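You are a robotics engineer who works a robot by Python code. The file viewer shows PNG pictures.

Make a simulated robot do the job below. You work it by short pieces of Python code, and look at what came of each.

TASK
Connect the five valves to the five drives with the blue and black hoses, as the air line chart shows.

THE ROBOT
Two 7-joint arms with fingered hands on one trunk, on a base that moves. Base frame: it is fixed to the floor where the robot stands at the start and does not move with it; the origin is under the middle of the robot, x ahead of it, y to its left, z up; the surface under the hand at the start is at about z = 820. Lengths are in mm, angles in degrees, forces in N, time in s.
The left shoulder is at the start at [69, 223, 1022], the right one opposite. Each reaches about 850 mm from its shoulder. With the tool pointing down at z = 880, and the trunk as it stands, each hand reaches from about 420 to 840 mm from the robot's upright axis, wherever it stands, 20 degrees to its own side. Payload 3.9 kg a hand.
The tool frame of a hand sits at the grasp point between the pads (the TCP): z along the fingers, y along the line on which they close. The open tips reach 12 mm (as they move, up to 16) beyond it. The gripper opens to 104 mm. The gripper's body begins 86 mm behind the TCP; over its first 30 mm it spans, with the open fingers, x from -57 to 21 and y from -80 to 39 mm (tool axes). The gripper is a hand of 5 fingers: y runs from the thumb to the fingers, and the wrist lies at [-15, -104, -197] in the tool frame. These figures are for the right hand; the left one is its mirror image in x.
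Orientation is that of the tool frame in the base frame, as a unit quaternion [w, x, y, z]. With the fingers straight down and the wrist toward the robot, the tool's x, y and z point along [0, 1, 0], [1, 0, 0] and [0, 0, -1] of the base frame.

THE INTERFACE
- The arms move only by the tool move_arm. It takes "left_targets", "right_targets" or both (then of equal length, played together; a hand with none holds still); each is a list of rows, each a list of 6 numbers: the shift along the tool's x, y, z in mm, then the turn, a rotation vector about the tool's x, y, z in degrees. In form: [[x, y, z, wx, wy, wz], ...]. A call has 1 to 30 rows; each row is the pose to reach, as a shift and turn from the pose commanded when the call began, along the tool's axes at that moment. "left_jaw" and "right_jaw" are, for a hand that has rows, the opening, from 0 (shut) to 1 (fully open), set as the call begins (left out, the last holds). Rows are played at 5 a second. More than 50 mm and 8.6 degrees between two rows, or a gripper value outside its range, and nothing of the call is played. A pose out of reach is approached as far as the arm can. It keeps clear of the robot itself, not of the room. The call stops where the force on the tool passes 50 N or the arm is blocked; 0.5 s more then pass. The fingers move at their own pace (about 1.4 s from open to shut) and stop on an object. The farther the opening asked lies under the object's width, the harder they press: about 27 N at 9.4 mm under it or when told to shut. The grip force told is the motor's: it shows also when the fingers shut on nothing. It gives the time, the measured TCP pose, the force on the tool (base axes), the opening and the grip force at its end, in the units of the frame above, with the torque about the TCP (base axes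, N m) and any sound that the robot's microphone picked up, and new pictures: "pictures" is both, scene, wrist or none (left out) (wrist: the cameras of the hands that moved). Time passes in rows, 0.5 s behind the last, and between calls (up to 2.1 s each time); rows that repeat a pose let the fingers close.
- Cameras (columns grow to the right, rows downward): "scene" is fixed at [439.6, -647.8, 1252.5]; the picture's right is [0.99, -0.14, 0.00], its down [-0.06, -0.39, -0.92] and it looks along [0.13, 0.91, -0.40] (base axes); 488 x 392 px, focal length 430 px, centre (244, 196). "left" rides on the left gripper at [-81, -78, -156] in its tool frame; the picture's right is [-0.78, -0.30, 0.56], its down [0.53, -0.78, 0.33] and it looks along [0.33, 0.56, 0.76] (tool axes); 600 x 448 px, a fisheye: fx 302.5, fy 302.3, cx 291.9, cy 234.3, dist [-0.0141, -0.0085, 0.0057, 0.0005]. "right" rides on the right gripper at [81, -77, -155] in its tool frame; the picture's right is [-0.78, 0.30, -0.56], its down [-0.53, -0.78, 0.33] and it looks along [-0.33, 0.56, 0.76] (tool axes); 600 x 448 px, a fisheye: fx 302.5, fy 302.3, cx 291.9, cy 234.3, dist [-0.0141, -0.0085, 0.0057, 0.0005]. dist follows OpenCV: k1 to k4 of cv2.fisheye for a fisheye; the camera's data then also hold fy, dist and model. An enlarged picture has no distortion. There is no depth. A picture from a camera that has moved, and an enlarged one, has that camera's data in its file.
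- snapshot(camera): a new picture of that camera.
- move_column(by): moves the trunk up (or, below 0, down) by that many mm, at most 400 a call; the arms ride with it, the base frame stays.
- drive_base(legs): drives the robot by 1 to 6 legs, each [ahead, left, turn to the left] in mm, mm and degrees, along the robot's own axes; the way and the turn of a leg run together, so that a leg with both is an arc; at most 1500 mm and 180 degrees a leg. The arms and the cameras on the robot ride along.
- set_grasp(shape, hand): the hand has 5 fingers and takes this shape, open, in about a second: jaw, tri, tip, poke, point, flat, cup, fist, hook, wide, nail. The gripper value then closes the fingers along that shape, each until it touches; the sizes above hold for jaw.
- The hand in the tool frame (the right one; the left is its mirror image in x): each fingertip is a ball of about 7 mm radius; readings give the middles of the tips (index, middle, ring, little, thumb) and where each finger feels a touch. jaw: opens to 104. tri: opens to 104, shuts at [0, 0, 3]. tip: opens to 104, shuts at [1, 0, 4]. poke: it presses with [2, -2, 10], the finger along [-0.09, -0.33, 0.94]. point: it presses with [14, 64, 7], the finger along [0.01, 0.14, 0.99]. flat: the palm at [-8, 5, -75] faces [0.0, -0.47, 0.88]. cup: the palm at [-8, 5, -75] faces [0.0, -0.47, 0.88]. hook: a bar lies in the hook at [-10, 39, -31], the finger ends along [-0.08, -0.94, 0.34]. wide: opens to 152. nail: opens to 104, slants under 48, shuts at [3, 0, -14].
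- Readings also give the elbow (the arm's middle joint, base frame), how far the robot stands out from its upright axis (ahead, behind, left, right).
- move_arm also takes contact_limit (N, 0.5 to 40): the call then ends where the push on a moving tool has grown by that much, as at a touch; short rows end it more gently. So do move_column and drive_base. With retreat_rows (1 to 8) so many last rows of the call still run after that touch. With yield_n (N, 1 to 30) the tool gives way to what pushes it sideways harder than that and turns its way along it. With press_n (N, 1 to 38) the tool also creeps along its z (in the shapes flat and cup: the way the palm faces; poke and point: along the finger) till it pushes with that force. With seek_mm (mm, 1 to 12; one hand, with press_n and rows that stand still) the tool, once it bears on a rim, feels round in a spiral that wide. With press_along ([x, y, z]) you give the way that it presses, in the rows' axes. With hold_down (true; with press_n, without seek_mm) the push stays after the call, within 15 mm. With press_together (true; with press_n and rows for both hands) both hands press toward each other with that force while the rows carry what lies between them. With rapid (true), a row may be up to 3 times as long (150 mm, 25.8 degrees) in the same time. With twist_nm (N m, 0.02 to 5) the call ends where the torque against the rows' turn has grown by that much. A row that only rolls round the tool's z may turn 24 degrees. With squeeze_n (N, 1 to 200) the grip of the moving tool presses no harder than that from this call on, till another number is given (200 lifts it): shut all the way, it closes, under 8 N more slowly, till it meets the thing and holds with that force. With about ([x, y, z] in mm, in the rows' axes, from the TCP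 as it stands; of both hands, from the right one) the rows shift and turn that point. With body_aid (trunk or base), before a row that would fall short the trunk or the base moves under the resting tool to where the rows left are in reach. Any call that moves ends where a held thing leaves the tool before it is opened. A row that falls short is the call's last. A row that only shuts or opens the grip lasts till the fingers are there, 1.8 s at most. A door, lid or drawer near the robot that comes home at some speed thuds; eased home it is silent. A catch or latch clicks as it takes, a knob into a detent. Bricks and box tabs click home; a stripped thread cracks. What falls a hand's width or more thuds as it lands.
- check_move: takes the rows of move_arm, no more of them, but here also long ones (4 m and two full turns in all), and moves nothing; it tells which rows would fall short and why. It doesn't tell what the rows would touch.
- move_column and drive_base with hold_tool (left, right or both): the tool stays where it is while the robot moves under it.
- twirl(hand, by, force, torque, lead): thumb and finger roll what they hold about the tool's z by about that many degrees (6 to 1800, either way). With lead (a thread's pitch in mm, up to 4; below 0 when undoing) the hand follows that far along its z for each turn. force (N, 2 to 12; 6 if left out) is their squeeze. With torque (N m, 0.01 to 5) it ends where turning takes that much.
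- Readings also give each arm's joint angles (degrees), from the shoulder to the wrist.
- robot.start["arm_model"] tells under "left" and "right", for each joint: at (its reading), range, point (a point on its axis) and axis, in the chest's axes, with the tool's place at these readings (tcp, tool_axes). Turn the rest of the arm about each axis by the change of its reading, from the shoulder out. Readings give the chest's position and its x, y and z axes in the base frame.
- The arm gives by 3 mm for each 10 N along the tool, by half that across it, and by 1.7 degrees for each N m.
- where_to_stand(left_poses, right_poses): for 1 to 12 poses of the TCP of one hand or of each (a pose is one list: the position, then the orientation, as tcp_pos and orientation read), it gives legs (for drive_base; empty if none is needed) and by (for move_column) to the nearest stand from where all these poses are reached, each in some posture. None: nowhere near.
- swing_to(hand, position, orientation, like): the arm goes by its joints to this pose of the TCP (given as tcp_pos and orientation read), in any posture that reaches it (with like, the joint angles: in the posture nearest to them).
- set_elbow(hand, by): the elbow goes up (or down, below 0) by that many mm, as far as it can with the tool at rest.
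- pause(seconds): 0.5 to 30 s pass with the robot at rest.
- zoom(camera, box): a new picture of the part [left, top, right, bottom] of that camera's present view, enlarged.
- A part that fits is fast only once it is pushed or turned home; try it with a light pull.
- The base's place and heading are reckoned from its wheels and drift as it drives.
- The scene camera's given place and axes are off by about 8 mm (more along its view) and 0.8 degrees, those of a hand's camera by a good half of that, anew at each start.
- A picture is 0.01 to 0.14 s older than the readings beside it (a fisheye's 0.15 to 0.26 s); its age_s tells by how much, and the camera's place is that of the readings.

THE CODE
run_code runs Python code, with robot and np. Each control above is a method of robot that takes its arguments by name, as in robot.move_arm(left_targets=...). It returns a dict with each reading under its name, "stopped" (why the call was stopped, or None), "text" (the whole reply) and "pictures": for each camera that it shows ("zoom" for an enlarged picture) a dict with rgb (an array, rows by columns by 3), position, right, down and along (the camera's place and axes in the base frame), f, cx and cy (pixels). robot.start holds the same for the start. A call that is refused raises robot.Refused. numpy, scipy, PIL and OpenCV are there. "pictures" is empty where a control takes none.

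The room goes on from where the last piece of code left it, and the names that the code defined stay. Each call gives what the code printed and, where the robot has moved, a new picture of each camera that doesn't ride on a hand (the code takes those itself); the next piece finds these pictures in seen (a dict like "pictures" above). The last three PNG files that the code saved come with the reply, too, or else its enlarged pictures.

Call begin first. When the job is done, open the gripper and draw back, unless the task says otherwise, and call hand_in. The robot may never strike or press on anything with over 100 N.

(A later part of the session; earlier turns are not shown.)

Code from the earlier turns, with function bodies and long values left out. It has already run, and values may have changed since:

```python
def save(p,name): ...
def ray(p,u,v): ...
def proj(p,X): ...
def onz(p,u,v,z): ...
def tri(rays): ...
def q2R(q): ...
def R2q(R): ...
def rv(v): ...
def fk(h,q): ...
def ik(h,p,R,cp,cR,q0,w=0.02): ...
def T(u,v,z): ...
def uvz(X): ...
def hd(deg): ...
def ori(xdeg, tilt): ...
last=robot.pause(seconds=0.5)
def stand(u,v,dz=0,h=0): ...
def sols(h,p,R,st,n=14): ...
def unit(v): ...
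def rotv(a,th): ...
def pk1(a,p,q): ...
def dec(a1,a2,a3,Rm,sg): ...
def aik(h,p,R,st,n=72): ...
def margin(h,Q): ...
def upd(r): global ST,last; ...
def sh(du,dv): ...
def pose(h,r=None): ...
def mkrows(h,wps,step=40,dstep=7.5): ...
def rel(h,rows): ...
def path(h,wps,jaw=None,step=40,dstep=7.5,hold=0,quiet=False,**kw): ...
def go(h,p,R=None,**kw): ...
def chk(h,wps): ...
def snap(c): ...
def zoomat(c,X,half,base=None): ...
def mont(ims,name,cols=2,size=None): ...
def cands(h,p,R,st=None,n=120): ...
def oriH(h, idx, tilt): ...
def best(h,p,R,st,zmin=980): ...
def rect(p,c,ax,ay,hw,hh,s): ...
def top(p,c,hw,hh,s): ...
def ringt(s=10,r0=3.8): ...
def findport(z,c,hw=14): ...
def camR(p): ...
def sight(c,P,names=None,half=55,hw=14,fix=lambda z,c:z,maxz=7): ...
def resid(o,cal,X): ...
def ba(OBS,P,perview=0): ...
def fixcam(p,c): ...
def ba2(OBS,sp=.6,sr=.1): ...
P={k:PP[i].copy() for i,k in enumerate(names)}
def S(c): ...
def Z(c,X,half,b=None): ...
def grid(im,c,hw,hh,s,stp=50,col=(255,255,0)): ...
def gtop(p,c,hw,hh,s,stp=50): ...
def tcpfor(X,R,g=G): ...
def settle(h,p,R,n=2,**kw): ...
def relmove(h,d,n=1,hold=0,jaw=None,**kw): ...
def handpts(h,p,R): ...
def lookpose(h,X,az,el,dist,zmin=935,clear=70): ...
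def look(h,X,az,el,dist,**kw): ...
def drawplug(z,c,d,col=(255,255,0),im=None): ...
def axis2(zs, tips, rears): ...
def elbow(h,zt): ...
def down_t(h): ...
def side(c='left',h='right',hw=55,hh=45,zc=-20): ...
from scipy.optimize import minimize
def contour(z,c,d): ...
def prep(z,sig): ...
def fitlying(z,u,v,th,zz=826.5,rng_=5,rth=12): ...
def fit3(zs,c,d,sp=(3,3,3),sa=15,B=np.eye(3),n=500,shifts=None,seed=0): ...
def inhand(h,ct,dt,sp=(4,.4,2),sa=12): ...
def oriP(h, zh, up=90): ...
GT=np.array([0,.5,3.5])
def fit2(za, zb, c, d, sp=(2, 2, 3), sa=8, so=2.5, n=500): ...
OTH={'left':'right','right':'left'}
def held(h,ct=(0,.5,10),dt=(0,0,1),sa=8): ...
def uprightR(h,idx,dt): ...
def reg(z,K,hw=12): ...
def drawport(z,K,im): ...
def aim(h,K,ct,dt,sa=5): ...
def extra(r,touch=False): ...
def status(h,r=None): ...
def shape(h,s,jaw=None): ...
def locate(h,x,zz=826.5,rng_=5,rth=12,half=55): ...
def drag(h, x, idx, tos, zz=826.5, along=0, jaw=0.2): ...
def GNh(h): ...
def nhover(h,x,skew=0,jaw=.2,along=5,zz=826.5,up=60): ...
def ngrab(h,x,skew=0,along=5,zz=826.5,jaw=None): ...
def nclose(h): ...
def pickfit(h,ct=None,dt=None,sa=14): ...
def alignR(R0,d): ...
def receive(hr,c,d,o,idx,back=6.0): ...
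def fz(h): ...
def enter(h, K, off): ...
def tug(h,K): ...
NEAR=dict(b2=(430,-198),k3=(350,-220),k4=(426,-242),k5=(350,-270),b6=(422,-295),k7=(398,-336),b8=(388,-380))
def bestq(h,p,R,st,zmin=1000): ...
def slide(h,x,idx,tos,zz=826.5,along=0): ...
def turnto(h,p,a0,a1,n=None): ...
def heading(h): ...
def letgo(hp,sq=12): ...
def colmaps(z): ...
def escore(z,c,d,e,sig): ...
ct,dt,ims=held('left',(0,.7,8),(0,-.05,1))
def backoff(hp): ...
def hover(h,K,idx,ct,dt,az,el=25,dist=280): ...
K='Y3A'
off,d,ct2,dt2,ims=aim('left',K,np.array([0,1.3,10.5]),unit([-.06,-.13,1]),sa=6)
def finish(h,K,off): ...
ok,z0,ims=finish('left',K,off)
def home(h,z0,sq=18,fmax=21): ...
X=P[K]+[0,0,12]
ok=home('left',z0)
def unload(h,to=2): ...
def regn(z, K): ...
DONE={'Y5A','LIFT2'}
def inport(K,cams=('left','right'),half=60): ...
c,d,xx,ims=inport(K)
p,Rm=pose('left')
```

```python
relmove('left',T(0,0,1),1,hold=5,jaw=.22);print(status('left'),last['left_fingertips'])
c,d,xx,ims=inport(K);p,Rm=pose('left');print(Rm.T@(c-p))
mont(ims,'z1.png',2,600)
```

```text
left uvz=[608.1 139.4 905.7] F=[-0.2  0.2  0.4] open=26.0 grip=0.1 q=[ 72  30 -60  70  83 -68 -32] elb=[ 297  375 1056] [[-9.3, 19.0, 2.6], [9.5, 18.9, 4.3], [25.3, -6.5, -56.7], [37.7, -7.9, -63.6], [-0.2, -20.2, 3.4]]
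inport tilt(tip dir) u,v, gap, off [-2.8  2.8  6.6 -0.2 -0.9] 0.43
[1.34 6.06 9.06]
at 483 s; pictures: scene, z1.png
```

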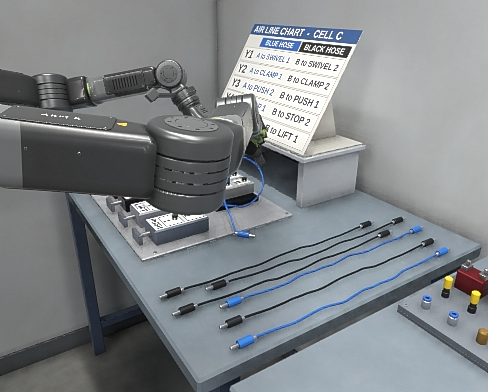

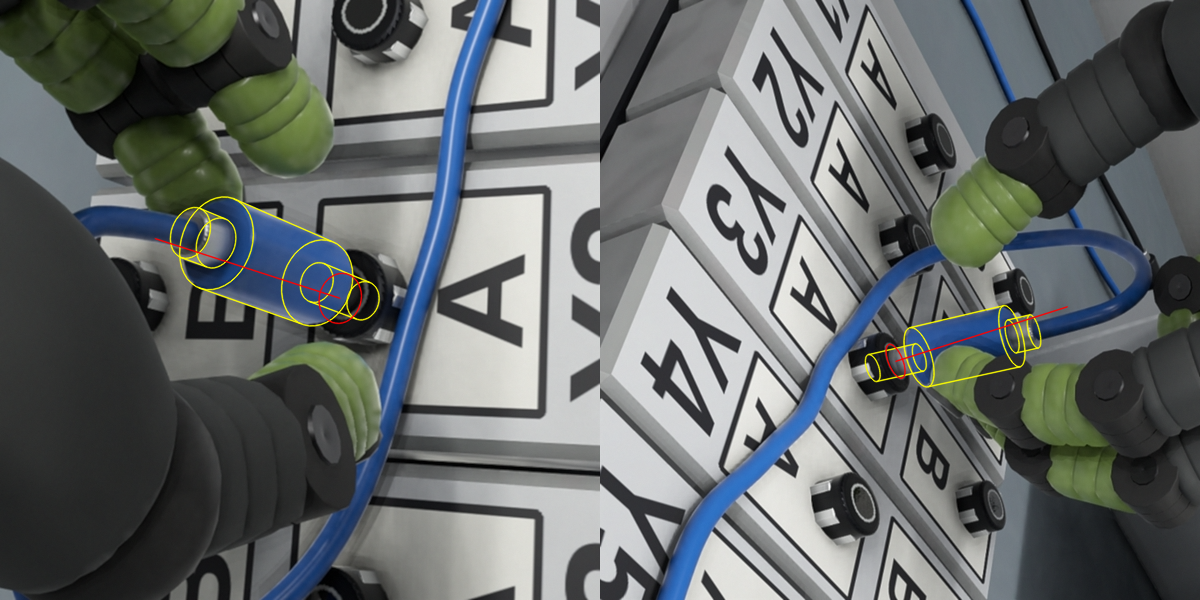

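```python
def regrip(h,K,c,sq=14,above=1.5):
    p,Rm=pose(h);Rn=oriH(h,heading(h),0);cu=np.r_[(c[:2]+P[K][:2])/2,c[2]+above]
    oa=regn(Z(h,P[K]+[0,0,12],60),K)[1];oa=np.zeros(3) if oa is None else oa
    settle(h,tcpfor(cu+oa,Rn,GT),Rn,step=3,n=1)
    relmove(h,[0,0,0],1,hold=6,jaw=0,squeeze_n=sq);print(status(h),extra(last,True),last[h+'_fingertips'])
regrip('left',K,c)
z0=pose('left')[0][2]+6
ok=home('left',z0,sq=14);print(ok,last['left_fingertips'])
ims=[Z('right',X,50),Z('left',X,50)]
if ok: ims.append(tug('left',K))
mont(ims,'z1.png',3,450)
```

```text
left uvz=[613.2 138.6 900.7] F=[-0.1 -0.   0.2] open=2.9 grip=12.3 q=[ 72  29 -59  66  85 -69 -34] elb=[ 302  368 1056] left_touch: [[-5.9, 6.8, 4.4], [4.3, 4.4, 1.3], -, -, [0.0, -3.3, 2.6]] [[-9.6, 10.5, 3.4], [8.9, 3.2, 0.9], [24.6, -5.7, -65.9], [35.6, -7.0, -69.3], [0.6, -9.3, 1.6]]
  dep 5.5 [-0.1  0.5  1.9] 1.8 14.3
  dep 5.9 [0.  0.9 5.4] 2.2 14.5
  dep 6.7 [-0.1  1.7  9.2] 2.0 14.4
  dep 8.7 [-1.   2.  10.6] 2.0 13.9
  dep 9.5 [-2.1  2.6 13. ] 2.0 14.5
  dep 12.0 [-1.   1.4 12.9] 2.0 13.9
   >> heard: snap
  dep 13.7 [-0.6  1.1  9.7] 1.8 14.4
True [[-9.0, 9.1, 3.9], [9.4, 1.9, 2.1], [25.2, -4.0, -65.0], [36.7, -5.8, -71.0], [1.8, -7.9, 2.0]]
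tug [-0.3  0.2 -4.2] rise 2.4 0.9
left uvz=[ 610.7  139.9 1001.2] F=[-0.5 -0.1  0.3] open=23.0 grip=0.1 q=[ 82  29 -57  67  88 -78 -30] elb=[ 315  372 1103]
at 503 s; pictures: scene, z1.png
```

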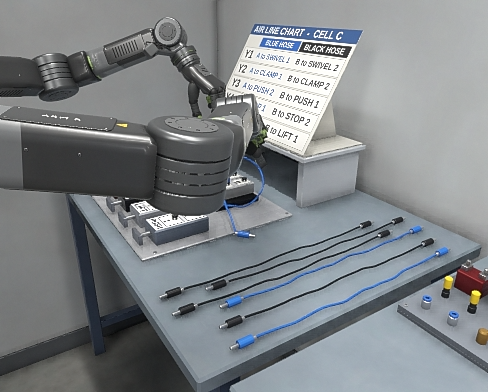

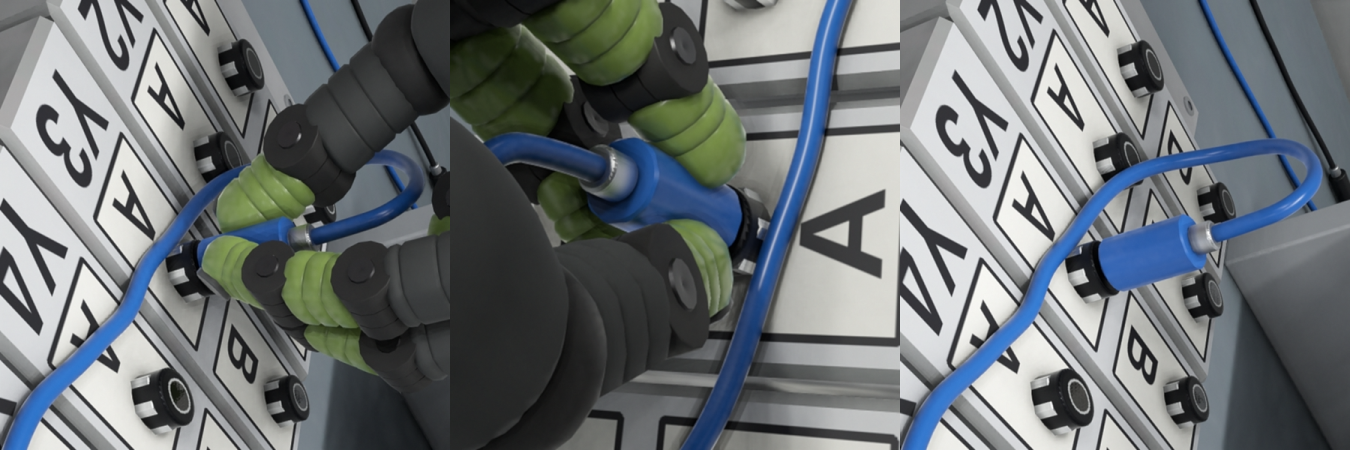

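```python
DONE.add('Y3A')
def lookfree(u,v,idx=120,hw=60):
    p=pose('right')[0];R=oriH('right',idx,0)
    q=T(u,v,930)-R@[45,-45,0]
    path('right',[(np.r_[(p[:2]+q[:2])/2,max(p[2],1010)],oriH('right',(idx+heading('right'))/2,0)),(q+[0,0,50],R),(q,R)],step=30);elbow('right',1130);print(status('right'))
    b=S('right');Xs=T(u,v,826.5);z=Z('right',Xs,85,b)
    return [gtop(b,T(u,v+20,826.5),170,170,1.75),gtop(z,Xs,hw,hw,300/hw,10)]
go('left',T(500,250,1080),oriH('left',205,0))
ims=lookfree(550,-120)
mont(ims,'z1.png',2,600)
```

```text
right uvz=[ 610.4 -137.   930.9] F=[-0.3  0.  -0.1] open=27.7 grip=0.1 q=[ 91  37 -90  82  77 -53  19] elb=[ 302 -401 1140]
at 508 s; pictures: scene, z1.png
```

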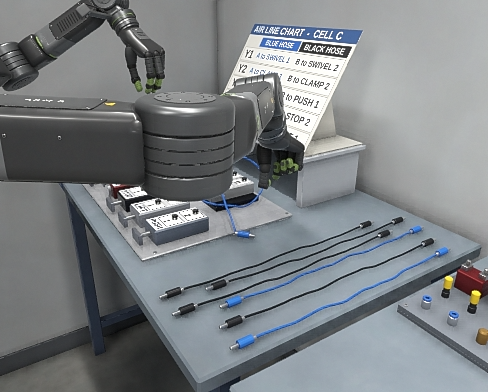

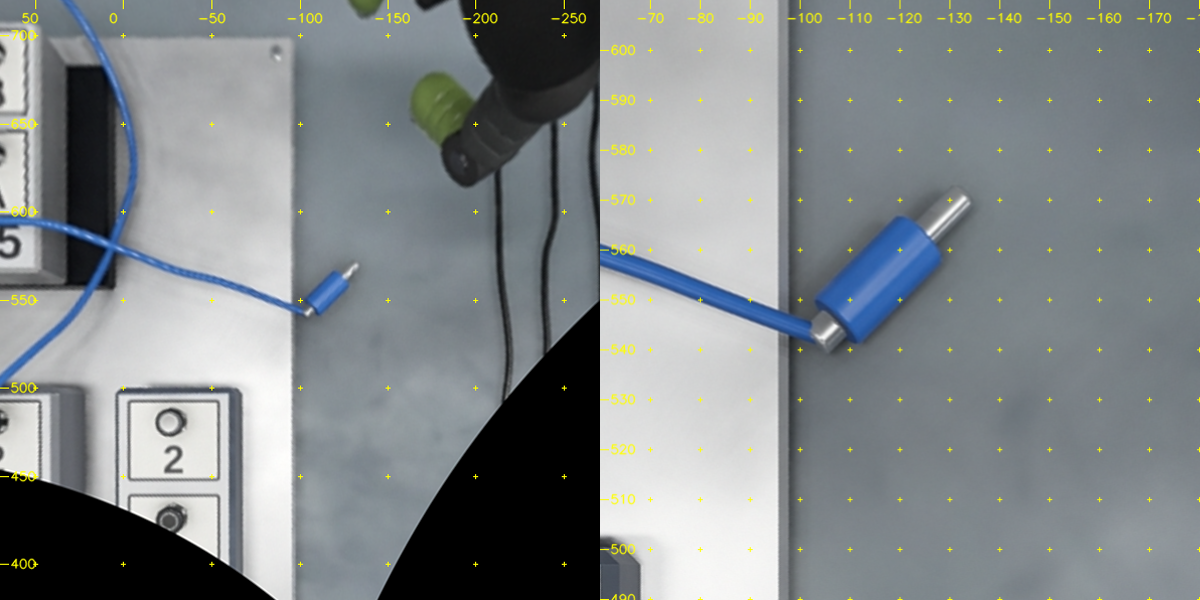

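```python
im0=slide('right',(554,-115.5,316),136,[(559,-140,110)])
x,s,im1=nhover('right',(559,-140,292),jaw=.21)
ims=[im0,im1]
if s>.4:
    x,z0=ngrab('right',x,along=5.5);ims.append(z0)
mont(ims,'z1.png',3,450)
```

```text
plug [ 553.8 -115.3  314.1] score 0.40
right uvz=[ 553.3 -115.1  832.8] F=[-0.4 -1.2  1.9] open=6.9 grip=0.1 q=[ 81  40 -93  88  77 -42   6] elb=[ 286 -417 1096]
right uvz=[ 559.6 -139.4  832.8] F=[0.1 0.8 2.9] open=8.7 grip=0.2 q=[ 78  41 -91  95  52 -51  46] elb=[ 277 -425 1084]
right uvz=[ 562.1 -147.5  833.5] F=[-0.2 -0.6 -0.3] open=22.5 grip=0.1 q=[ 79  42 -91  94  54 -50  42] elb=[ 277 -428 1085]
plug [ 558.9 -140.7  288. ] score 0.50
plug [ 560.  -141.3  287.9] score 0.63
   >> stopped in row 11 (right hand): contact
right uvz=[ 562.4 -147.7  813. ] F=[0.1 0.4 1.8] open=22.6 grip=0.0 q=[ 76  41 -90  94  49 -51  48] elb=[ 276 -424 1071] STOP right_touch: [[6.4, 13.7, -7.5], -, -, -, -] | stopped in row 11 (right hand): contact
at 533 s; pictures: scene, z1.png
```

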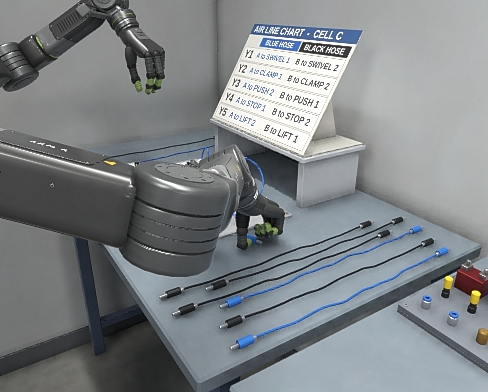

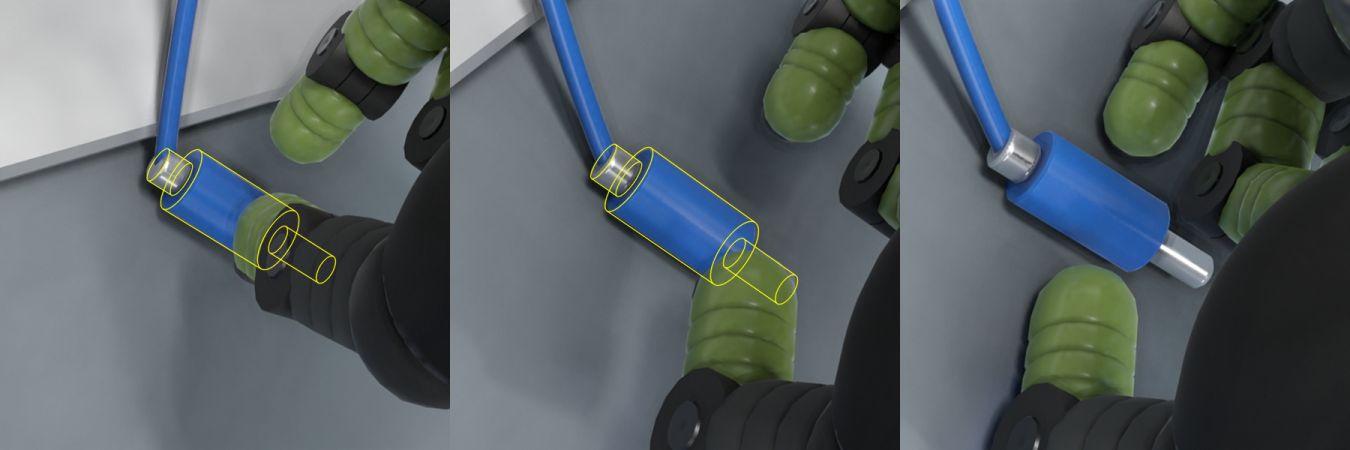

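```python
def present(hp,q,via=None):
    s=1 if hp=='right' else -1;p=pose(hp)[0];a=heading(hp);a=a-360 if (a>300 and s>0) else a;at=90 if s>0 else 270
    if s<0 and a<60:a+=360
    wps=[]
    if p[2]<880: wps.append((np.r_[p[:2],900],oriH(hp,a+(at-a)*.2,0)));m=(p+q)/2;m[2]=q[2]-5
    else: m=(p+q)/2;m[2]=max(p[2]-35,q[2])
    wps+=[(m,oriH(hp,at+(a-at)*.3,-35)),(q,oriP(hp,at))]
    path(hp,wps,step=20,dstep=6);print(status(hp))
    return not last['stopped']
def handover(hp,q,c_,d_,idx=None,back=6.3):
    hr=OTH[hp];s=1 if hp=='right' else -1;idx=idx or (190 if s>0 else 170)
    go(hr,q+T(-15,s*115,70),oriH(hr,idx+10*s,0),jaw=.25)
    pct,pdt,c,d,o,ims=pickfit(hp,c_,d_)
    if d[2]>-.95: print('plug tilted');return False,ims
    ok,i2=receive(hr,c,d,o,idx,back);ims+=i2[:2]
    tch=[l for l in last['text'].split('\n') if l.startswith(hr+'_touch')]
    ok=len(i2)==3 and 3<last[hr+'_opening']<10.5 and bool(tch) and not tch[0].endswith('-]')
    if not ok: return False,ims
    global ct,dt
    ct,dt,i3=letgo(hp);return True,ims+i3
c_,d_,im0=nclose('right');ims=[im0];q=T(520,-20,1010)
if c_ is not None and present('right',q):
    ok,i2=handover('right',q,c_,d_);ims+=i2;print(ok)
mont(ims,'z1.png',4,380)
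```

```text
right uvz=[ 562.2 -146.9  812.8] F=[-0.7  0.2  3.2] open=7.5 grip=5.1 q=[ 76  41 -90  93  49 -51  48] elb=[ 276 -424 1071] right_touch: [[4.5, 7.1, -12.4], -, -, -, [3.3, -7.1, -15.4]]
right uvz=[ 562.3 -148.1  819.2] F=[0.2 0.2 0.1] open=6.5 grip=12.8 q=[ 77  41 -90  94  50 -52  47] elb=[ 277 -425 1076] right_touch: [[2.6, 5.0, -13.4], -, -, -, [2.9, -7.1, -14.8]]
inhand [  6.76  -1.07 -11.62] [-1.    0.02 -0.05] 0.64
right uvz=[ 518.6  -20.8 1012.6] F=[ 0.6  0.2 -0.3] open=6.4 grip=13.1 q=[ 59  48 -73 105  82   4  74] elb=[ 222 -453 1023]
pick c [  7.7   -0.58 -12.29] d [-1.    0.04 -0.02] world [ 518.77  -31.96 1020.36] [ 0.04 -0.02 -1.  ] off [-2.03  0.28 -1.31] scores 0.64 0.46
left uvz=[ 516.8  -30.9 1057.9] F=[ 0.4  0.1 -0.3] open=26.4 grip=0.1 q=[ 86  17 -59  81  89 -80 -20] elb=[ 342  301 1120]
recv fit [ 1.16 -1.36  0.13] [ 0.08 -0.01 -1.  ] 0.47
left uvz=[ 515.4  -32.5 1028.6] F=[0.9 1.1 0.1] open=26.4 grip=0.0 q=[ 84  17 -60  82  87 -78 -21] elb=[ 343  303 1107] right_touch: [[4.0, 4.6, -14.3], -, -, -, [2.7, -6.5, -15.0]]
left uvz=[ 516.6  -33.9 1030.3] F=[ 0.2 -0.9  0.8] open=2.8 grip=8.9 q=[ 84  17 -60  82  87 -78 -21] elb=[ 343  303 1107] left_touch: [[-11.9, 6.1, 10.1], [6.0, 9.1, 4.6], -, -, [-1.3, -2.6, 3.2]] | right_touch: [[3.5, 4.4, -13.6], -, -, -, [3.7, -10.1, -15.9]]
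False
at 552 s; pictures: scene, z1.png
```

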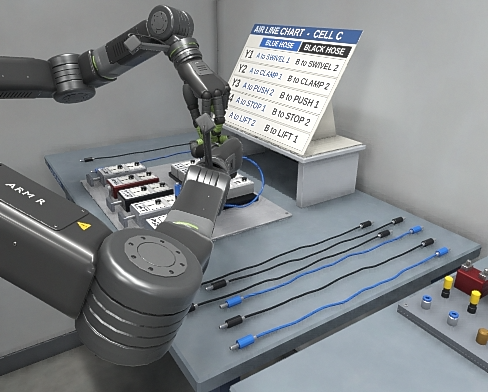

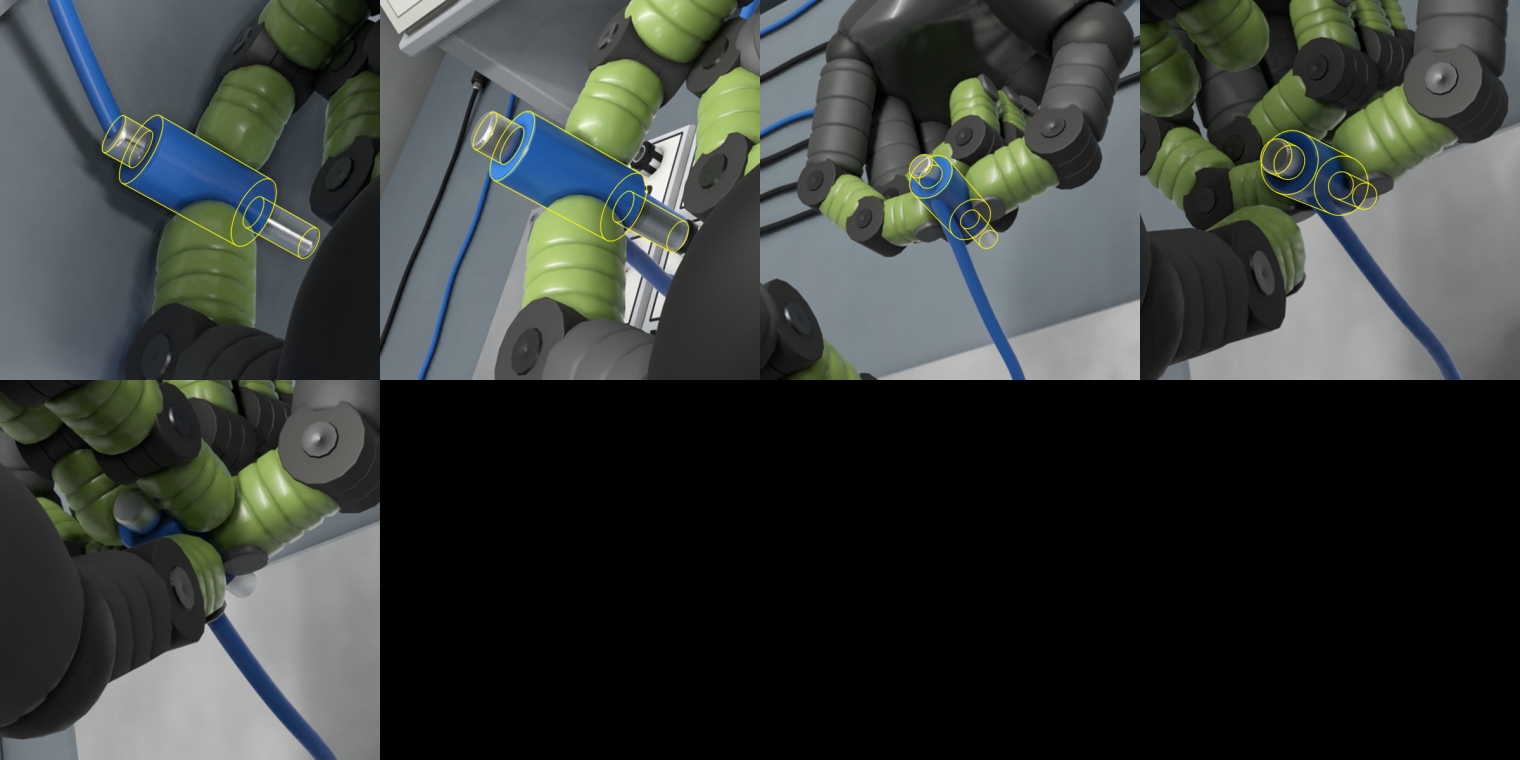

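```python
print(last['left_fingertips'],last['right_fingertips'])
p,Rm=pose('left')
mont([Z('left',p+Rm@[0,0,8],35),Z('right',p+Rm@[0,0,8],45)],'z1.png',2,500)
```

```text
[[-8.5, 4.6, 2.8], [7.5, 12.8, 4.6], [25.2, -5.1, -66.3], [37.3, -6.2, -71.1], [-0.8, -7.8, 1.8]] [[4.2, 8.7, -13.1], [-8.4, -2.9, -57.6], [-24.9, -4.4, -65.6], [-36.4, -4.7, -70.4], [1.9, -12.9, -14.3]]
at 552 s; pictures: z1.png
```

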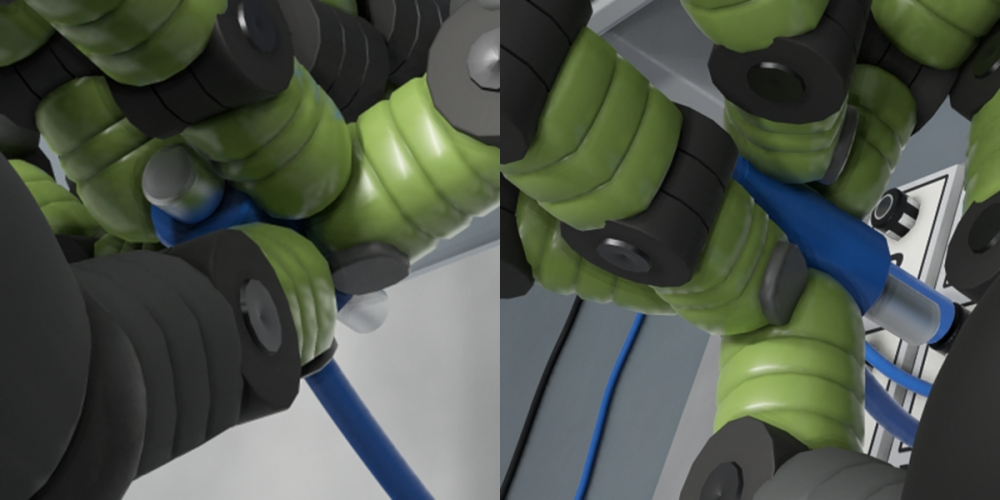

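```python
def circ(h):
    f=np.array(last[h+'_fingertips'])[[0,1,4],:2];A=2*(f[1:]-f[0]);b=(f[1:]**2).sum(1)-(f[0]**2).sum()
    c=np.linalg.solve(A,b);return c,np.linalg.norm(f[0]-c)
def recentre(h,sq=9,n=2):
    for i in range(n+1):
        c,r=circ(h);print('  circ',c.round(1),round(r,1),last[h+'_opening'])
        if abs(c[0])<1.5 or i==n or r>13.5: return c,r
        Rm=pose(h)[1];relmove(h,[0,0,0],1,hold=2,jaw=.18)
        relmove(h,Rm@[np.clip(c[0]*.85,-3,3),np.clip((c[1]-1)*.6,-1.5,1.5),0],2,hold=1)
        relmove(h,[0,0,0],1,hold=5,jaw=0,squeeze_n=sq)
c,r=recentre('left');print(extra(last,True))
if abs(c[0])<2 and r<12.8:
    ct,dt,ims=letgo('right');print(circ('left'));mont(ims,'z1.png',2,450)
```

```text
circ [2.5 2.8] 11.1 2.8
  circ [0.6 2. ] 12.0 1.8
left_touch: [[-6.0, 4.2, 4.7], [10.0, 7.2, 8.0], -, -, [-0.1, -3.9, 3.4]] | right_touch: [[5.6, 6.4, -13.7], -, -, -, [4.2, -7.0, -14.7]]
left uvz=[ 517.9  -34.1 1029.1] F=[-0.4 -0.4  0. ] open=1.8 grip=6.2 q=[ 84  17 -60  81  87 -78 -21] elb=[ 341  301 1104] left_touch: [[-5.1, 3.9, 4.3], [5.6, 5.6, 3.5], -, -, [-0.2, -4.1, 4.1]]
left uvz=[ 518.   -34.3 1029. ] F=[-0.2  0.1 -0.1] open=1.7 grip=8.6 q=[ 84  17 -60  81  87 -78 -21] elb=[ 341  301 1104] left_touch: [[-6.0, 3.3, 4.3], [6.3, 5.0, 3.5], -, -, [-0.2, -4.8, 3.2]]
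held c [-0.41  0.09 11.26] d [-0.04 -0.1   0.99] tip [-1.37 -2.32 35.62] off [0.06 0.92 2.65] scores 0.37 0.43
(array([0.17, 0.95]), np.float64(11.182922545487214))
at 562 s; pictures: scene, z1.png
```

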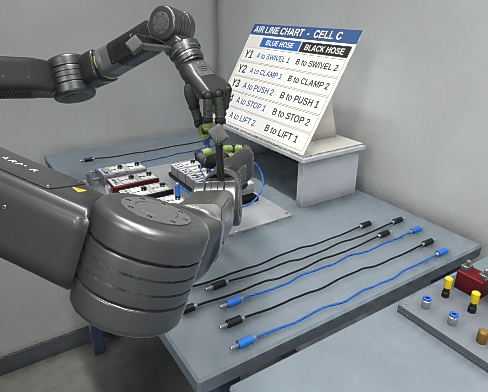

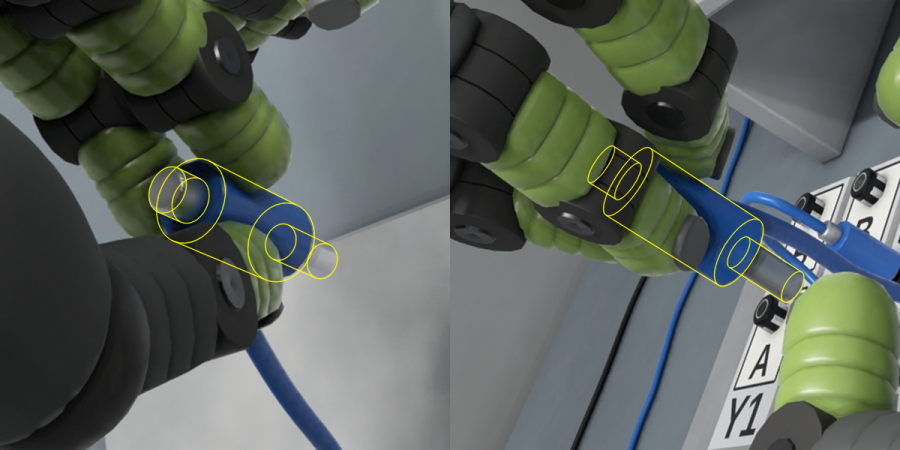

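```python
def finish(h,K,off):
    z0,dep=enter(h,K,off);X=P[K]+[0,0,12];ims=[Z(OTH[h],X,50)];ok=False
    if dep>3:
        ok=home(h,z0,sq=14,fmax=18);print('snap',ok)
    if ok: ims.append(tug(h,K));DONE.add(K)
    else: ims+=[Z(OTH[h],X,50),Z(h,X,50)]
    return ok,z0,ims
backoff('right');K='PUSH2'
off,d,ct2,dt2,ims=hover('left',K,190,ct,dt,250);print(ct2,dt2)
mont([S('left')]+ims,'z1.png',3,450)
```

```text
>> right hand out of reach, approached as far as the arm can: row 6 (row 6: joint 3 at its end (1 is at the shoulder); short by 10.0 mm and 6.0 degrees)
right uvz=[ 467.7 -152.3 1018.7] F=[ 0.3 -0.3 -0.7] open=26.1 grip=0.2 q=[ 132   64 -146  119   25    2  139] elb=[ 160 -512 1233]
left uvz=[482.7 -38.  923.4] F=[0.3 0.4 0. ] open=1.7 grip=8.9 q=[ 69  23 -64  93  80 -65 -20] elb=[ 312  331 1033]
right uvz=[ 558.3 -187.1  946.9] F=[ 0.2 -0.1 -0.5] open=26.1 grip=0.1 q=[ 129   44 -148  108  -79    3  109] elb=[ 238 -442 1278]
aim tip off [-0.11  0.49 19.45] own [-0.36  0.69 19.45] tilt [ 1.55 -0.56] port [ 1.13 -0.68] [-0.01 -0.81] sc 0.96 0.96 0.37 0.32
[ 0.44  0.13 10.16] [-0.02 -0.09  1.  ]
at 573 s; pictures: scene, z1.png
```

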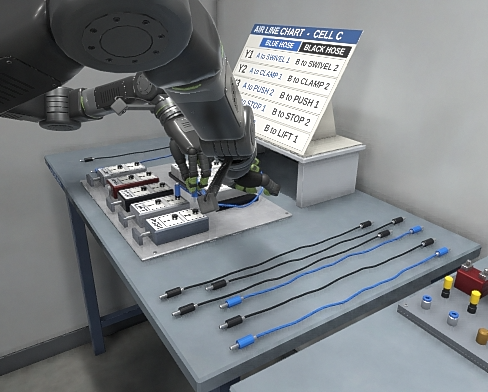

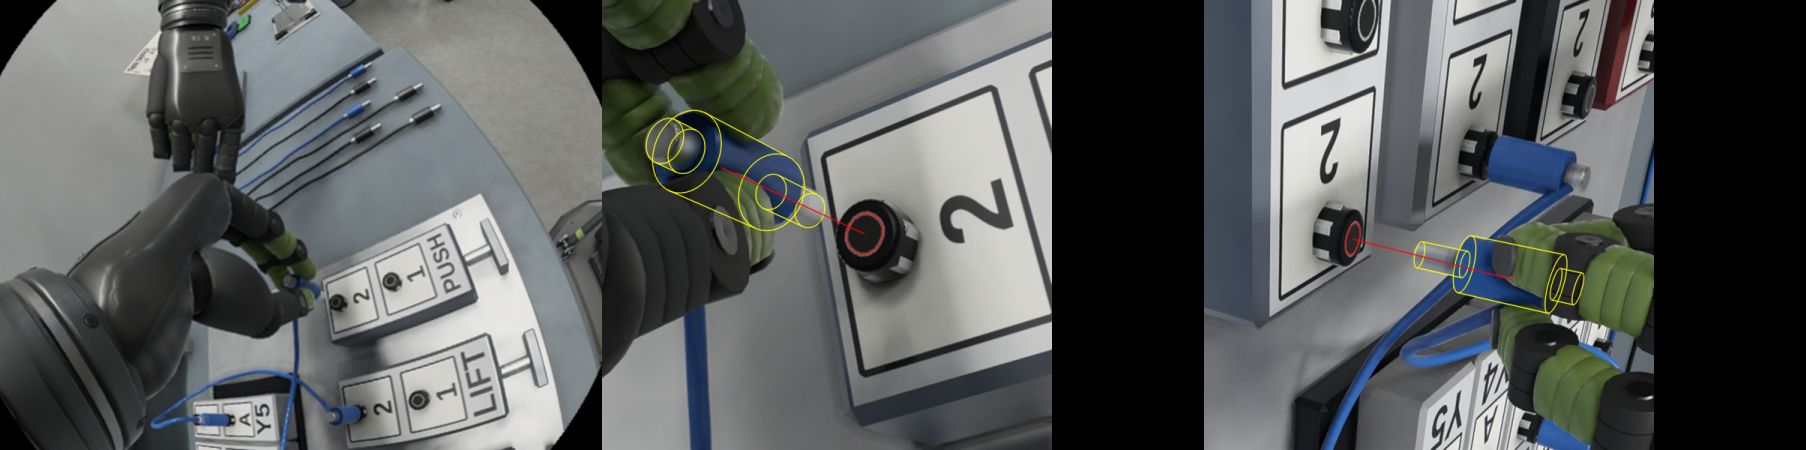

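```python
ok,z0,ims=finish('left',K,off)
mont(ims,'z1.png',3,450)
for q in(T(520,-20,1010),T(510,110,1010),T(480,40,1010)):
  for a in(70,80,90,105,120):
    Q,E=aik('right',q,oriP('right',a),ST,90);k=(Q[:,5]<0)&(Q[:,1]<90)&(E[:,2]>950)&(E[:,2]<1230)&(Q[:,2]<0)
    i=np.argsort(E[k][:,2])[::4];print(uvz(q).round(),a,[(int(E[k][j,2]),int(Q[k][j,4]),int(Q[k][j,5]),int(Q[k][j,6])) for j in i])
```

```text
dep -0.6 [ 0.1  0.  -0.3] 1.7 8.8
  dep 1.5 [-0.4 -0.3  2.4] 0.0 12.0
  dep 3.5 [0.  0.4 4.9] 0.0 12.3
  dep 4.7 [-0.4 -0.3  3.5] 0.0 11.8
  dep 5.3 [-0.3  1.2  6.6] 0.0 11.7
  dep 7.8 [-0.9  0.1  8.9] 0.0 13.6
  dep 8.2 [-0.8  0.2 12.1] 0.0 14.0
   >> heard: snap
  dep 10.8 [-0.4  1.  11.6] 0.0 14.3
snap True
tug [ 0.   0.9 -3.5] rise 2.9 0.0
left uvz=[ 483.4  -37.  1001. ] F=[-0.1 -0.3  0. ] open=22.2 grip=0.1 q=[ 76  22 -59  93  84 -72 -16] elb=[ 328  330 1066]
[ 520.  -20. 1010.] 70 [(962, -20, -31, 164), (1073, -35, -43, -159), (1137, -38, -52, -144), (1195, -38, -60, -131)]
[ 520.  -20. 1010.] 80 [(951, 6, -15, 136), (1042, -41, -22, -159), (1106, -51, -32, -139), (1166, -53, -43, -125), (1219, -52, -54, -114)]
[ 520.  -20. 1010.] 90 [(955, 84, -11, 61), (1012, -80, -2, -124), (1073, -83, -15, -112), (1133, -79, -28, -107), (1188, -74, -40, -101)]
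[ 520.  -20. 1010.] 105 [(957, 128, -31, 18), (1008, 157, -24, -2), (1119, -133, -29, -55), (1170, -112, -39, -66)]
[ 520.  -20. 1010.] 120 [(950, 128, -57, 13), (989, 145, -50, 3), (1104, -160, -47, -29), (1148, -140, -52, -40), (1186, -123, -59, -49)]
[ 510.  110. 1010.] 70 [(962, -25, -47, 168), (1100, -25, -61, -157), (1160, -23, -67, -144), (1213, -19, -72, -130)]
[ 510.  110. 1010.] 80 [(954, -17, -30, 160), (1074, -32, -42, -158), (1135, -34, -49, -143), (1190, -33, -57, -129)]
[ 510.  110. 1010.] 90 [(960, 0, -15, 145), (1031, -36, -20, -163), (1092, -47, -29, -141), (1150, -50, -39, -126), (1201, -49, -49, -114)]
[ 510.  110. 1010.] 105 [(953, 108, -17, 35), (1002, 151, -8, 1), (1070, -118, -14, -75), (1124, -97, -25, -86), (1174, -85, -37, -86), (1215, -76, -48, -84)]
[ 510.  110. 1010.] 120 [(955, 125, -42, 14), (995, 147, -35, 3), (1098, -151, -34, -36), (1142, -128, -41, -49), (1180, -111, -49, -56)]
[ 480.   40. 1010.] 70 [(964, -26, -45, 169), (1094, -31, -60, -159), (1157, -30, -67, -145), (1213, -28, -74, -132)]
[ 480.   40. 1010.] 80 [(954, -15, -27, 158), (1065, -37, -39, -160), (1129, -41, -48, -144), (1188, -41, -57, -131)]
[ 480.   40. 1010.] 90 [(958, 11, -12, 134), (1034, -42, -18, -160), (1098, -55, -28, -137), (1159, -58, -40, -123), (1213, -57, -51, -113)]
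[ 480.   40. 1010.] 105 [(958, 117, -18, 29), (1044, -154, -11, -46), (1103, -113, -20, -78), (1160, -97, -33, -85), (1209, -86, -45, -86)]
[ 480.   40. 1010.] 120 [(953, 130, -42, 15), (1000, 152, -35, 1), (1118, -146, -37, -42), (1167, -125, -45, -54), (1208, -110, -55, -61)]
at 591 s; pictures: scene, z1.png
```

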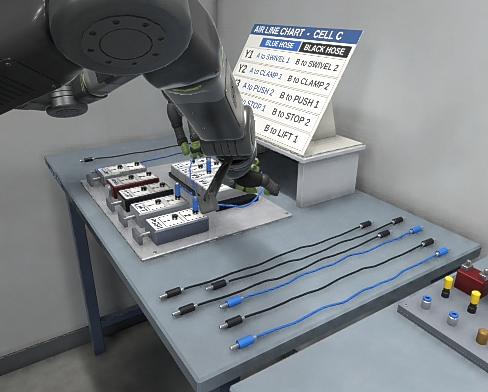

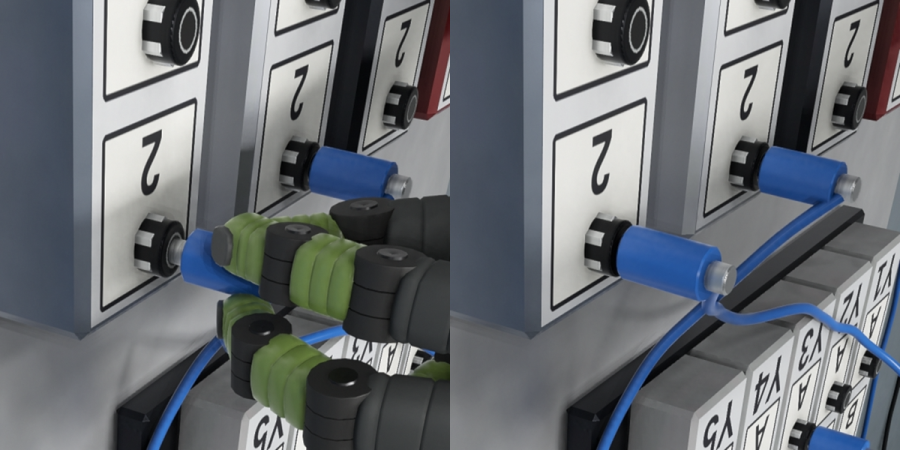

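```python
for q in(T(520,-20,1010),T(510,110,1010)):
  for a in(90,100):
    Q,E=aik('right',q,oriP('right',a,70),ST,90);k=(Q[:,5]<0)&(Q[:,1]<90)&(E[:,2]>950)&(E[:,2]<1230)&(Q[:,2]<0)
    i=np.argsort(E[k][:,2])[::4];print(uvz(q).round(),a,[(int(E[k][j,2]),int(Q[k][j,4]),int(Q[k][j,5]),int(Q[k][j,6])) for j in i])
go('left',T(500,200,1080),oriH('left',205,0))
p,Rm=pose('right');go('right',p+T(-50,-30,110),Rm);print(status('right'))
def swing(h,p,R,ze=1150):
    Q,E=aik(h,p,R,ST,120);k=(Q[:,5]<0)&(Q[:,1]<90)&(Q[:,2]<0);Q,E=Q[k],E[k];i=np.argmin(abs(E[:,2]-ze)-margin(h,Q))
    r=upd(robot.swing_to(hand=h,position=list(map(float,p)),orientation=R2q(R),like=list(map(float,Q[i]))));print(status(h),extra(r))
swing('right',T(470,-220,1080),oriH('right',110,0))
go('right',T(560,10,1060),oriH('right',100,0));b=S('right')
im0=gtop(b,T(570,130,885),230,180,1.6)
go('right',T(470,-300,980),oriH('right',100,0));b=S('right')
mont([im0,gtop(b,T(440,-260,826),160,140,2)],'z1.png',2,570)
```

```text
[ 520.  -20. 1010.] 90 [(963, 60, -37, 75), (1022, 58, -25, 89), (1088, 42, -14, 114), (1170, -25, -11, -165)]
[ 520.  -20. 1010.] 100 [(958, 83, -42, 51), (1012, 92, -29, 51), (1073, 106, -17, 46), (1136, 157, -6, 4), (1211, -109, -15, -77)]
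[ 510.  110. 1010.] 90 [(961, 34, -40, 99), (1018, 28, -33, 118), (1081, 17, -28, 142), (1146, 0, -26, 171)]
[ 510.  110. 1010.] 100 [(957, 59, -38, 72), (1010, 58, -27, 84), (1069, 51, -17, 103), (1131, 16, -9, 149), (1204, -46, -14, -133)]
right uvz=[ 508.7 -217.4 1056.2] F=[-0.1 -0.5  0.4] open=26.1 grip=0.1 q=[ 133   65 -125  117  -77   34  105] elb=[ 156 -512 1238]
right uvz=[ 470.2 -221.1 1080.2] F=[ 0.6 -0.3 -0.4] open=26.1 grip=0.1 q=[ 92  59 -63 115  79 -84  35] elb=[ 214 -494 1150]
at 605 s; pictures: scene, z1.png
```

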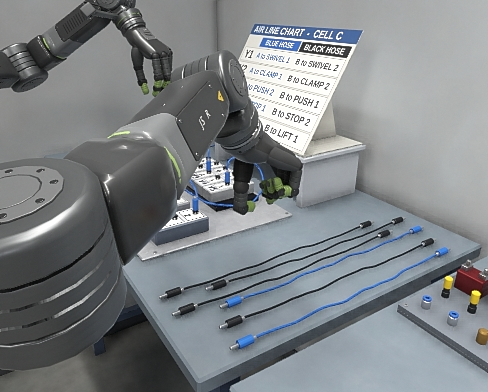

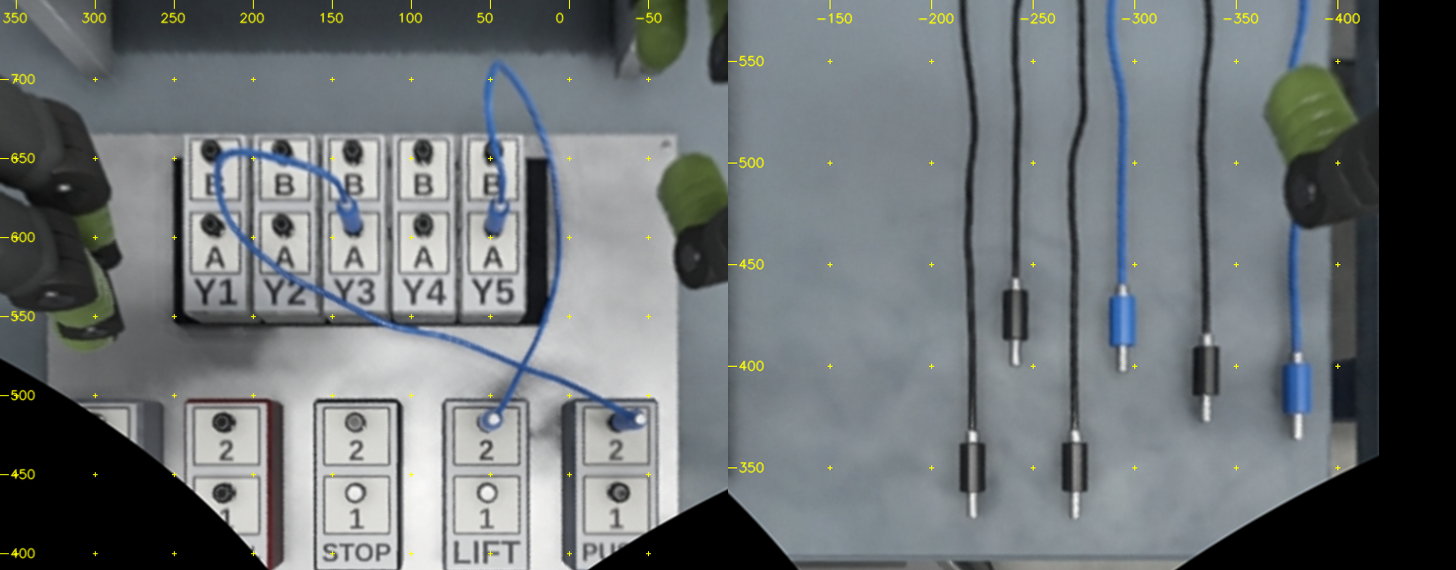

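```python
for du,dz in[(0,0),(-30,100),(-15,50),(-70,0)]:
    st=(ST[0]+T(du,0,dz),ST[1]);print(du,dz)
    for n in('k3','k5','k4'):
        u,v=NEAR[n];o=[bestq('right',T(u-5,v,814),oriH('right',a,0),st) for a in(0,10,20)]
        print('  ',n,[int(x[0]) for x in o],None if o[1][1] is None else (o[1][1].round().astype(int).tolist(),uvz(o[1][2]).round().astype(int).tolist()))
    print('   Y5B',[int(bestq('left',T(660,45,900),oriH('left',a,0),st)[0]) for a in(200,210,220,235)])
```

```text
0 0
   k3 [-1, 1, 6] ([85, 37, -109, 124, 64, -111, 170], [295, -410, 1098])
   k5 [1, 7, 12] ([88, 46, -113, 126, 60, -107, 164], [265, -450, 1115])
   k4 [8, 13, 19] ([96, 35, -119, 110, 68, -98, 159], [306, -400, 1147])
   Y5B [29, 36, 39, 40]
-30 100
   k3 [5, 9, 13] ([71, 34, -107, 107, 50, -104, 163], [256, -393, 1130])
   k5 [9, 12, 18] ([72, 42, -110, 110, 48, -100, 159], [235, -429, 1147])
   k4 [15, 19, 23] ([76, 32, -109, 93, 53, -96, 151], [270, -383, 1152])
   Y5B [-1, -1, 13, 30]
-15 50
   k3 [1, 5, 9] ([78, 36, -109, 116, 57, -107, 167], [278, -402, 1116])
   k5 [5, 9, 14] ([81, 44, -113, 119, 54, -103, 162], [253, -441, 1133])
   k4 [11, 16, 20] ([84, 35, -112, 102, 59, -99, 155], [287, -396, 1141])
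   Y5B [-1, 25, 33, 36]
-70 0
   k3 [6, 11, 15] ([92, 33, -114, 110, 67, -102, 161], [242, -389, 1132])
   k5 [10, 15, 20] ([96, 40, -119, 113, 65, -98, 157], [219, -425, 1146])
   k4 [17, 22, 25] ([100, 28, -124, 94, 73, -90, 149], [254, -365, 1167])
   Y5B [-1, -1, -1, -1]
at 605 s; pictures: none, as the robot has not moved
```

```python
def drive(du,dv=0,**kw):
    r=upd(robot.drive_base(legs=[[float(du),float(dv),0.]],**kw));x,y,a=r['robot x, y, heading'];print('base',uvz(np.array([x,y,0])).round(1)[:2],a,extra(r))
COL='black'
go('right',T(470,-220,1000),oriH('right',70,0))
drive(-70)
elbow('right',1170);turnto('right',T(360,-220,920),70,14);print(status('right'))
x,s,im0=nhover('right',(350,-220,180),skew=12,jaw=.19)
ims=[im0]
if s>.35:
    x,z0=ngrab('right',x,skew=12,along=4.5);ims.append(z0)
mont(ims,'z1.png',3,450)
```

```text
base [-74.3   2.7] 24.5 
right uvz=[ 358.5 -218.8  921.9] F=[-0.2  0.4  0.3] open=26.1 grip=0.0 q=[ 104   36 -108  115   76 -109  152] elb=[ 228 -402 1191]
right uvz=[ 342.  -222.3  834.3] F=[ 0.2  0.2 -0.3] open=20.6 grip=0.0 q=[  96   34 -115  113   69 -102  159] elb=[ 235 -395 1151]
plug [ 350.6 -221.9  179.3] score 0.45
plug [ 350.7 -220.4  179.5] score 0.44
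   >> stopped in row 11 (right hand): contact
right uvz=[ 343.6 -221.9  813.6] F=[ 0.3 -0.5  1.4] open=19.8 grip=0.1 q=[  94   34 -117  111   67 -100  160] elb=[ 239 -390 1142] STOP right_touch: [[5.6, 12.8, -7.5], -, -, -, -] | stopped in row 11 (right hand): contact
at 620 s; pictures: scene, z1.png
```

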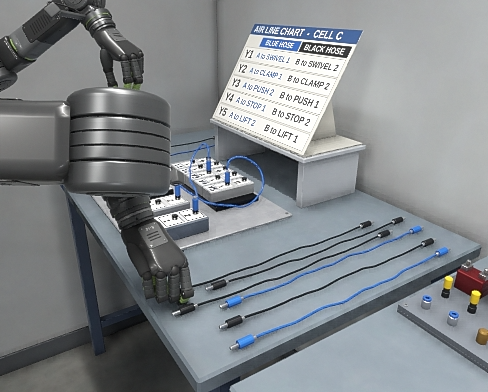

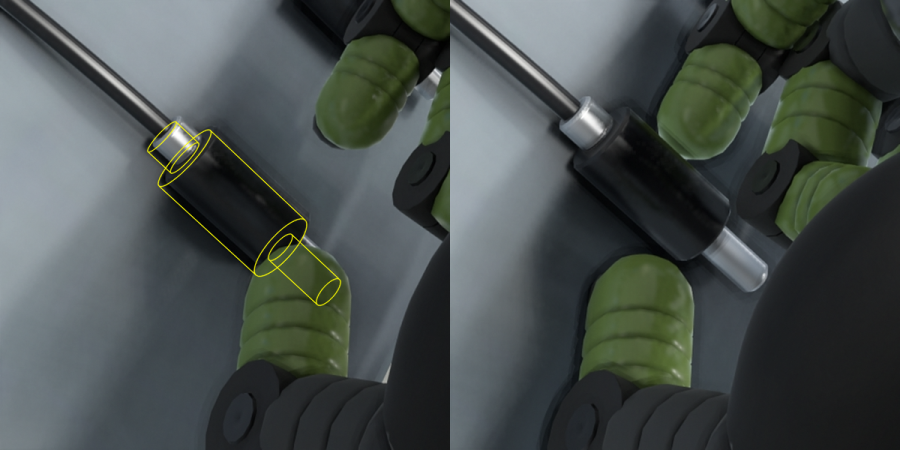

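```python
c_,d_,im0=nclose('right')
if c_ is not None:
    path('right',[(T(350,-215,900),oriH('right',20,0)),(T(370,-200,1000),oriH('right',50,0)),(T(385,-205,1130),oriH('right',75,0)),(T(385,-210,1180),oriH('right',80,0))],step=16,dstep=6);print(status('right'))
    drive(76,hold_tool='right');print(status('right'))
b=S('right')
mont([im0,gtop(b,T(620,-150,826),170,200,1.2)],'z1.png',3,480)
```

```text
right uvz=[ 344.1 -221.   813.1] F=[ 0.3 -1.2  3.3] open=8.3 grip=4.9 q=[  94   33 -117  111   67 -100  161] elb=[ 243 -389 1140] right_touch: [[4.1, 9.1, -10.8], -, -, -, [1.4, -6.8, -15.1]]
right uvz=[ 343.1 -221.4  821.7] F=[ 0.1 -0.1 -0. ] open=5.9 grip=12.6 q=[  94   34 -116  112   68 -101  160] elb=[ 242 -393 1145] right_touch: [[4.5, 5.4, -13.8], -, -, -, [2.4, -7.7, -15.6]]
inhand [ 5.52 -1.98 -9.92] [-0.99 -0.01 -0.16] 0.4
right uvz=[ 385.  -209.6 1181.2] F=[-0.3 -0.6  0.9] open=6.4 grip=13.4 q=[132  50 -94 110  87 -93  69] elb=[ 135 -459 1293]
base [10.1 -1.7] 24.2 
right uvz=[ 382.7 -211.1 1181.5] F=[-0.2 -0.5 -0.5] open=6.8 grip=13.3 q=[137  55 -91 123  94 -98  76] elb=[ 181 -482 1291]
at 634 s; pictures: scene, z1.png
```

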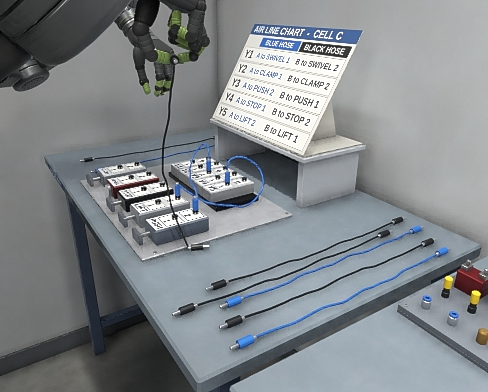

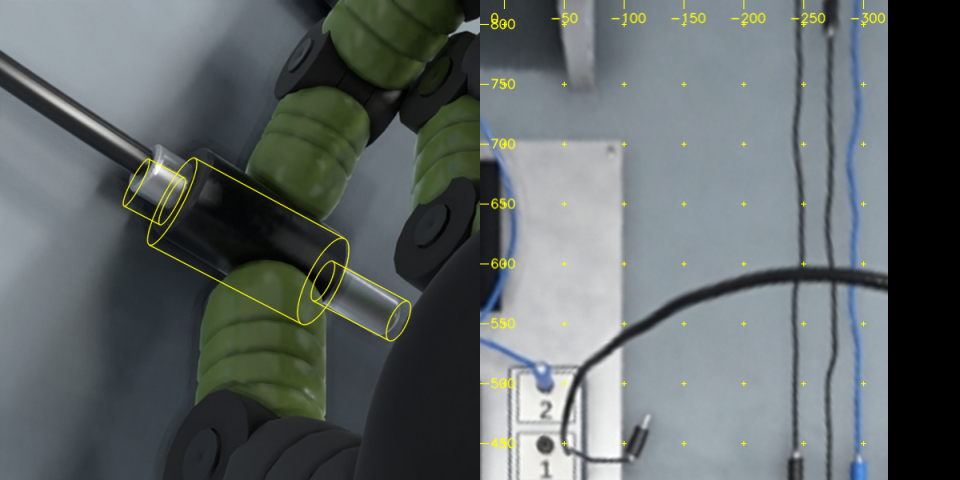

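```python
R=oriH('right',85,0)
path('right',[(T(430,-215,1230),R),(T(450,-225,1290),R)],step=10);ims=[snap('scene')]
path('right',[(T(560,-250,1290),R)],step=8,hold=6);print(status('right'))
b=S('right');sc=snap('scene')
mont(ims+[sc,b],'z1.png',3,420)
```

```text
right uvz=[ 559.2 -251.4 1290.3] F=[-0.1 -0.1 -0. ] open=6.6 grip=13.1 q=[132  37 -90  70  89 -93  37] elb=[ 245 -403 1320]
at 643 s; pictures: scene, z1.png
```

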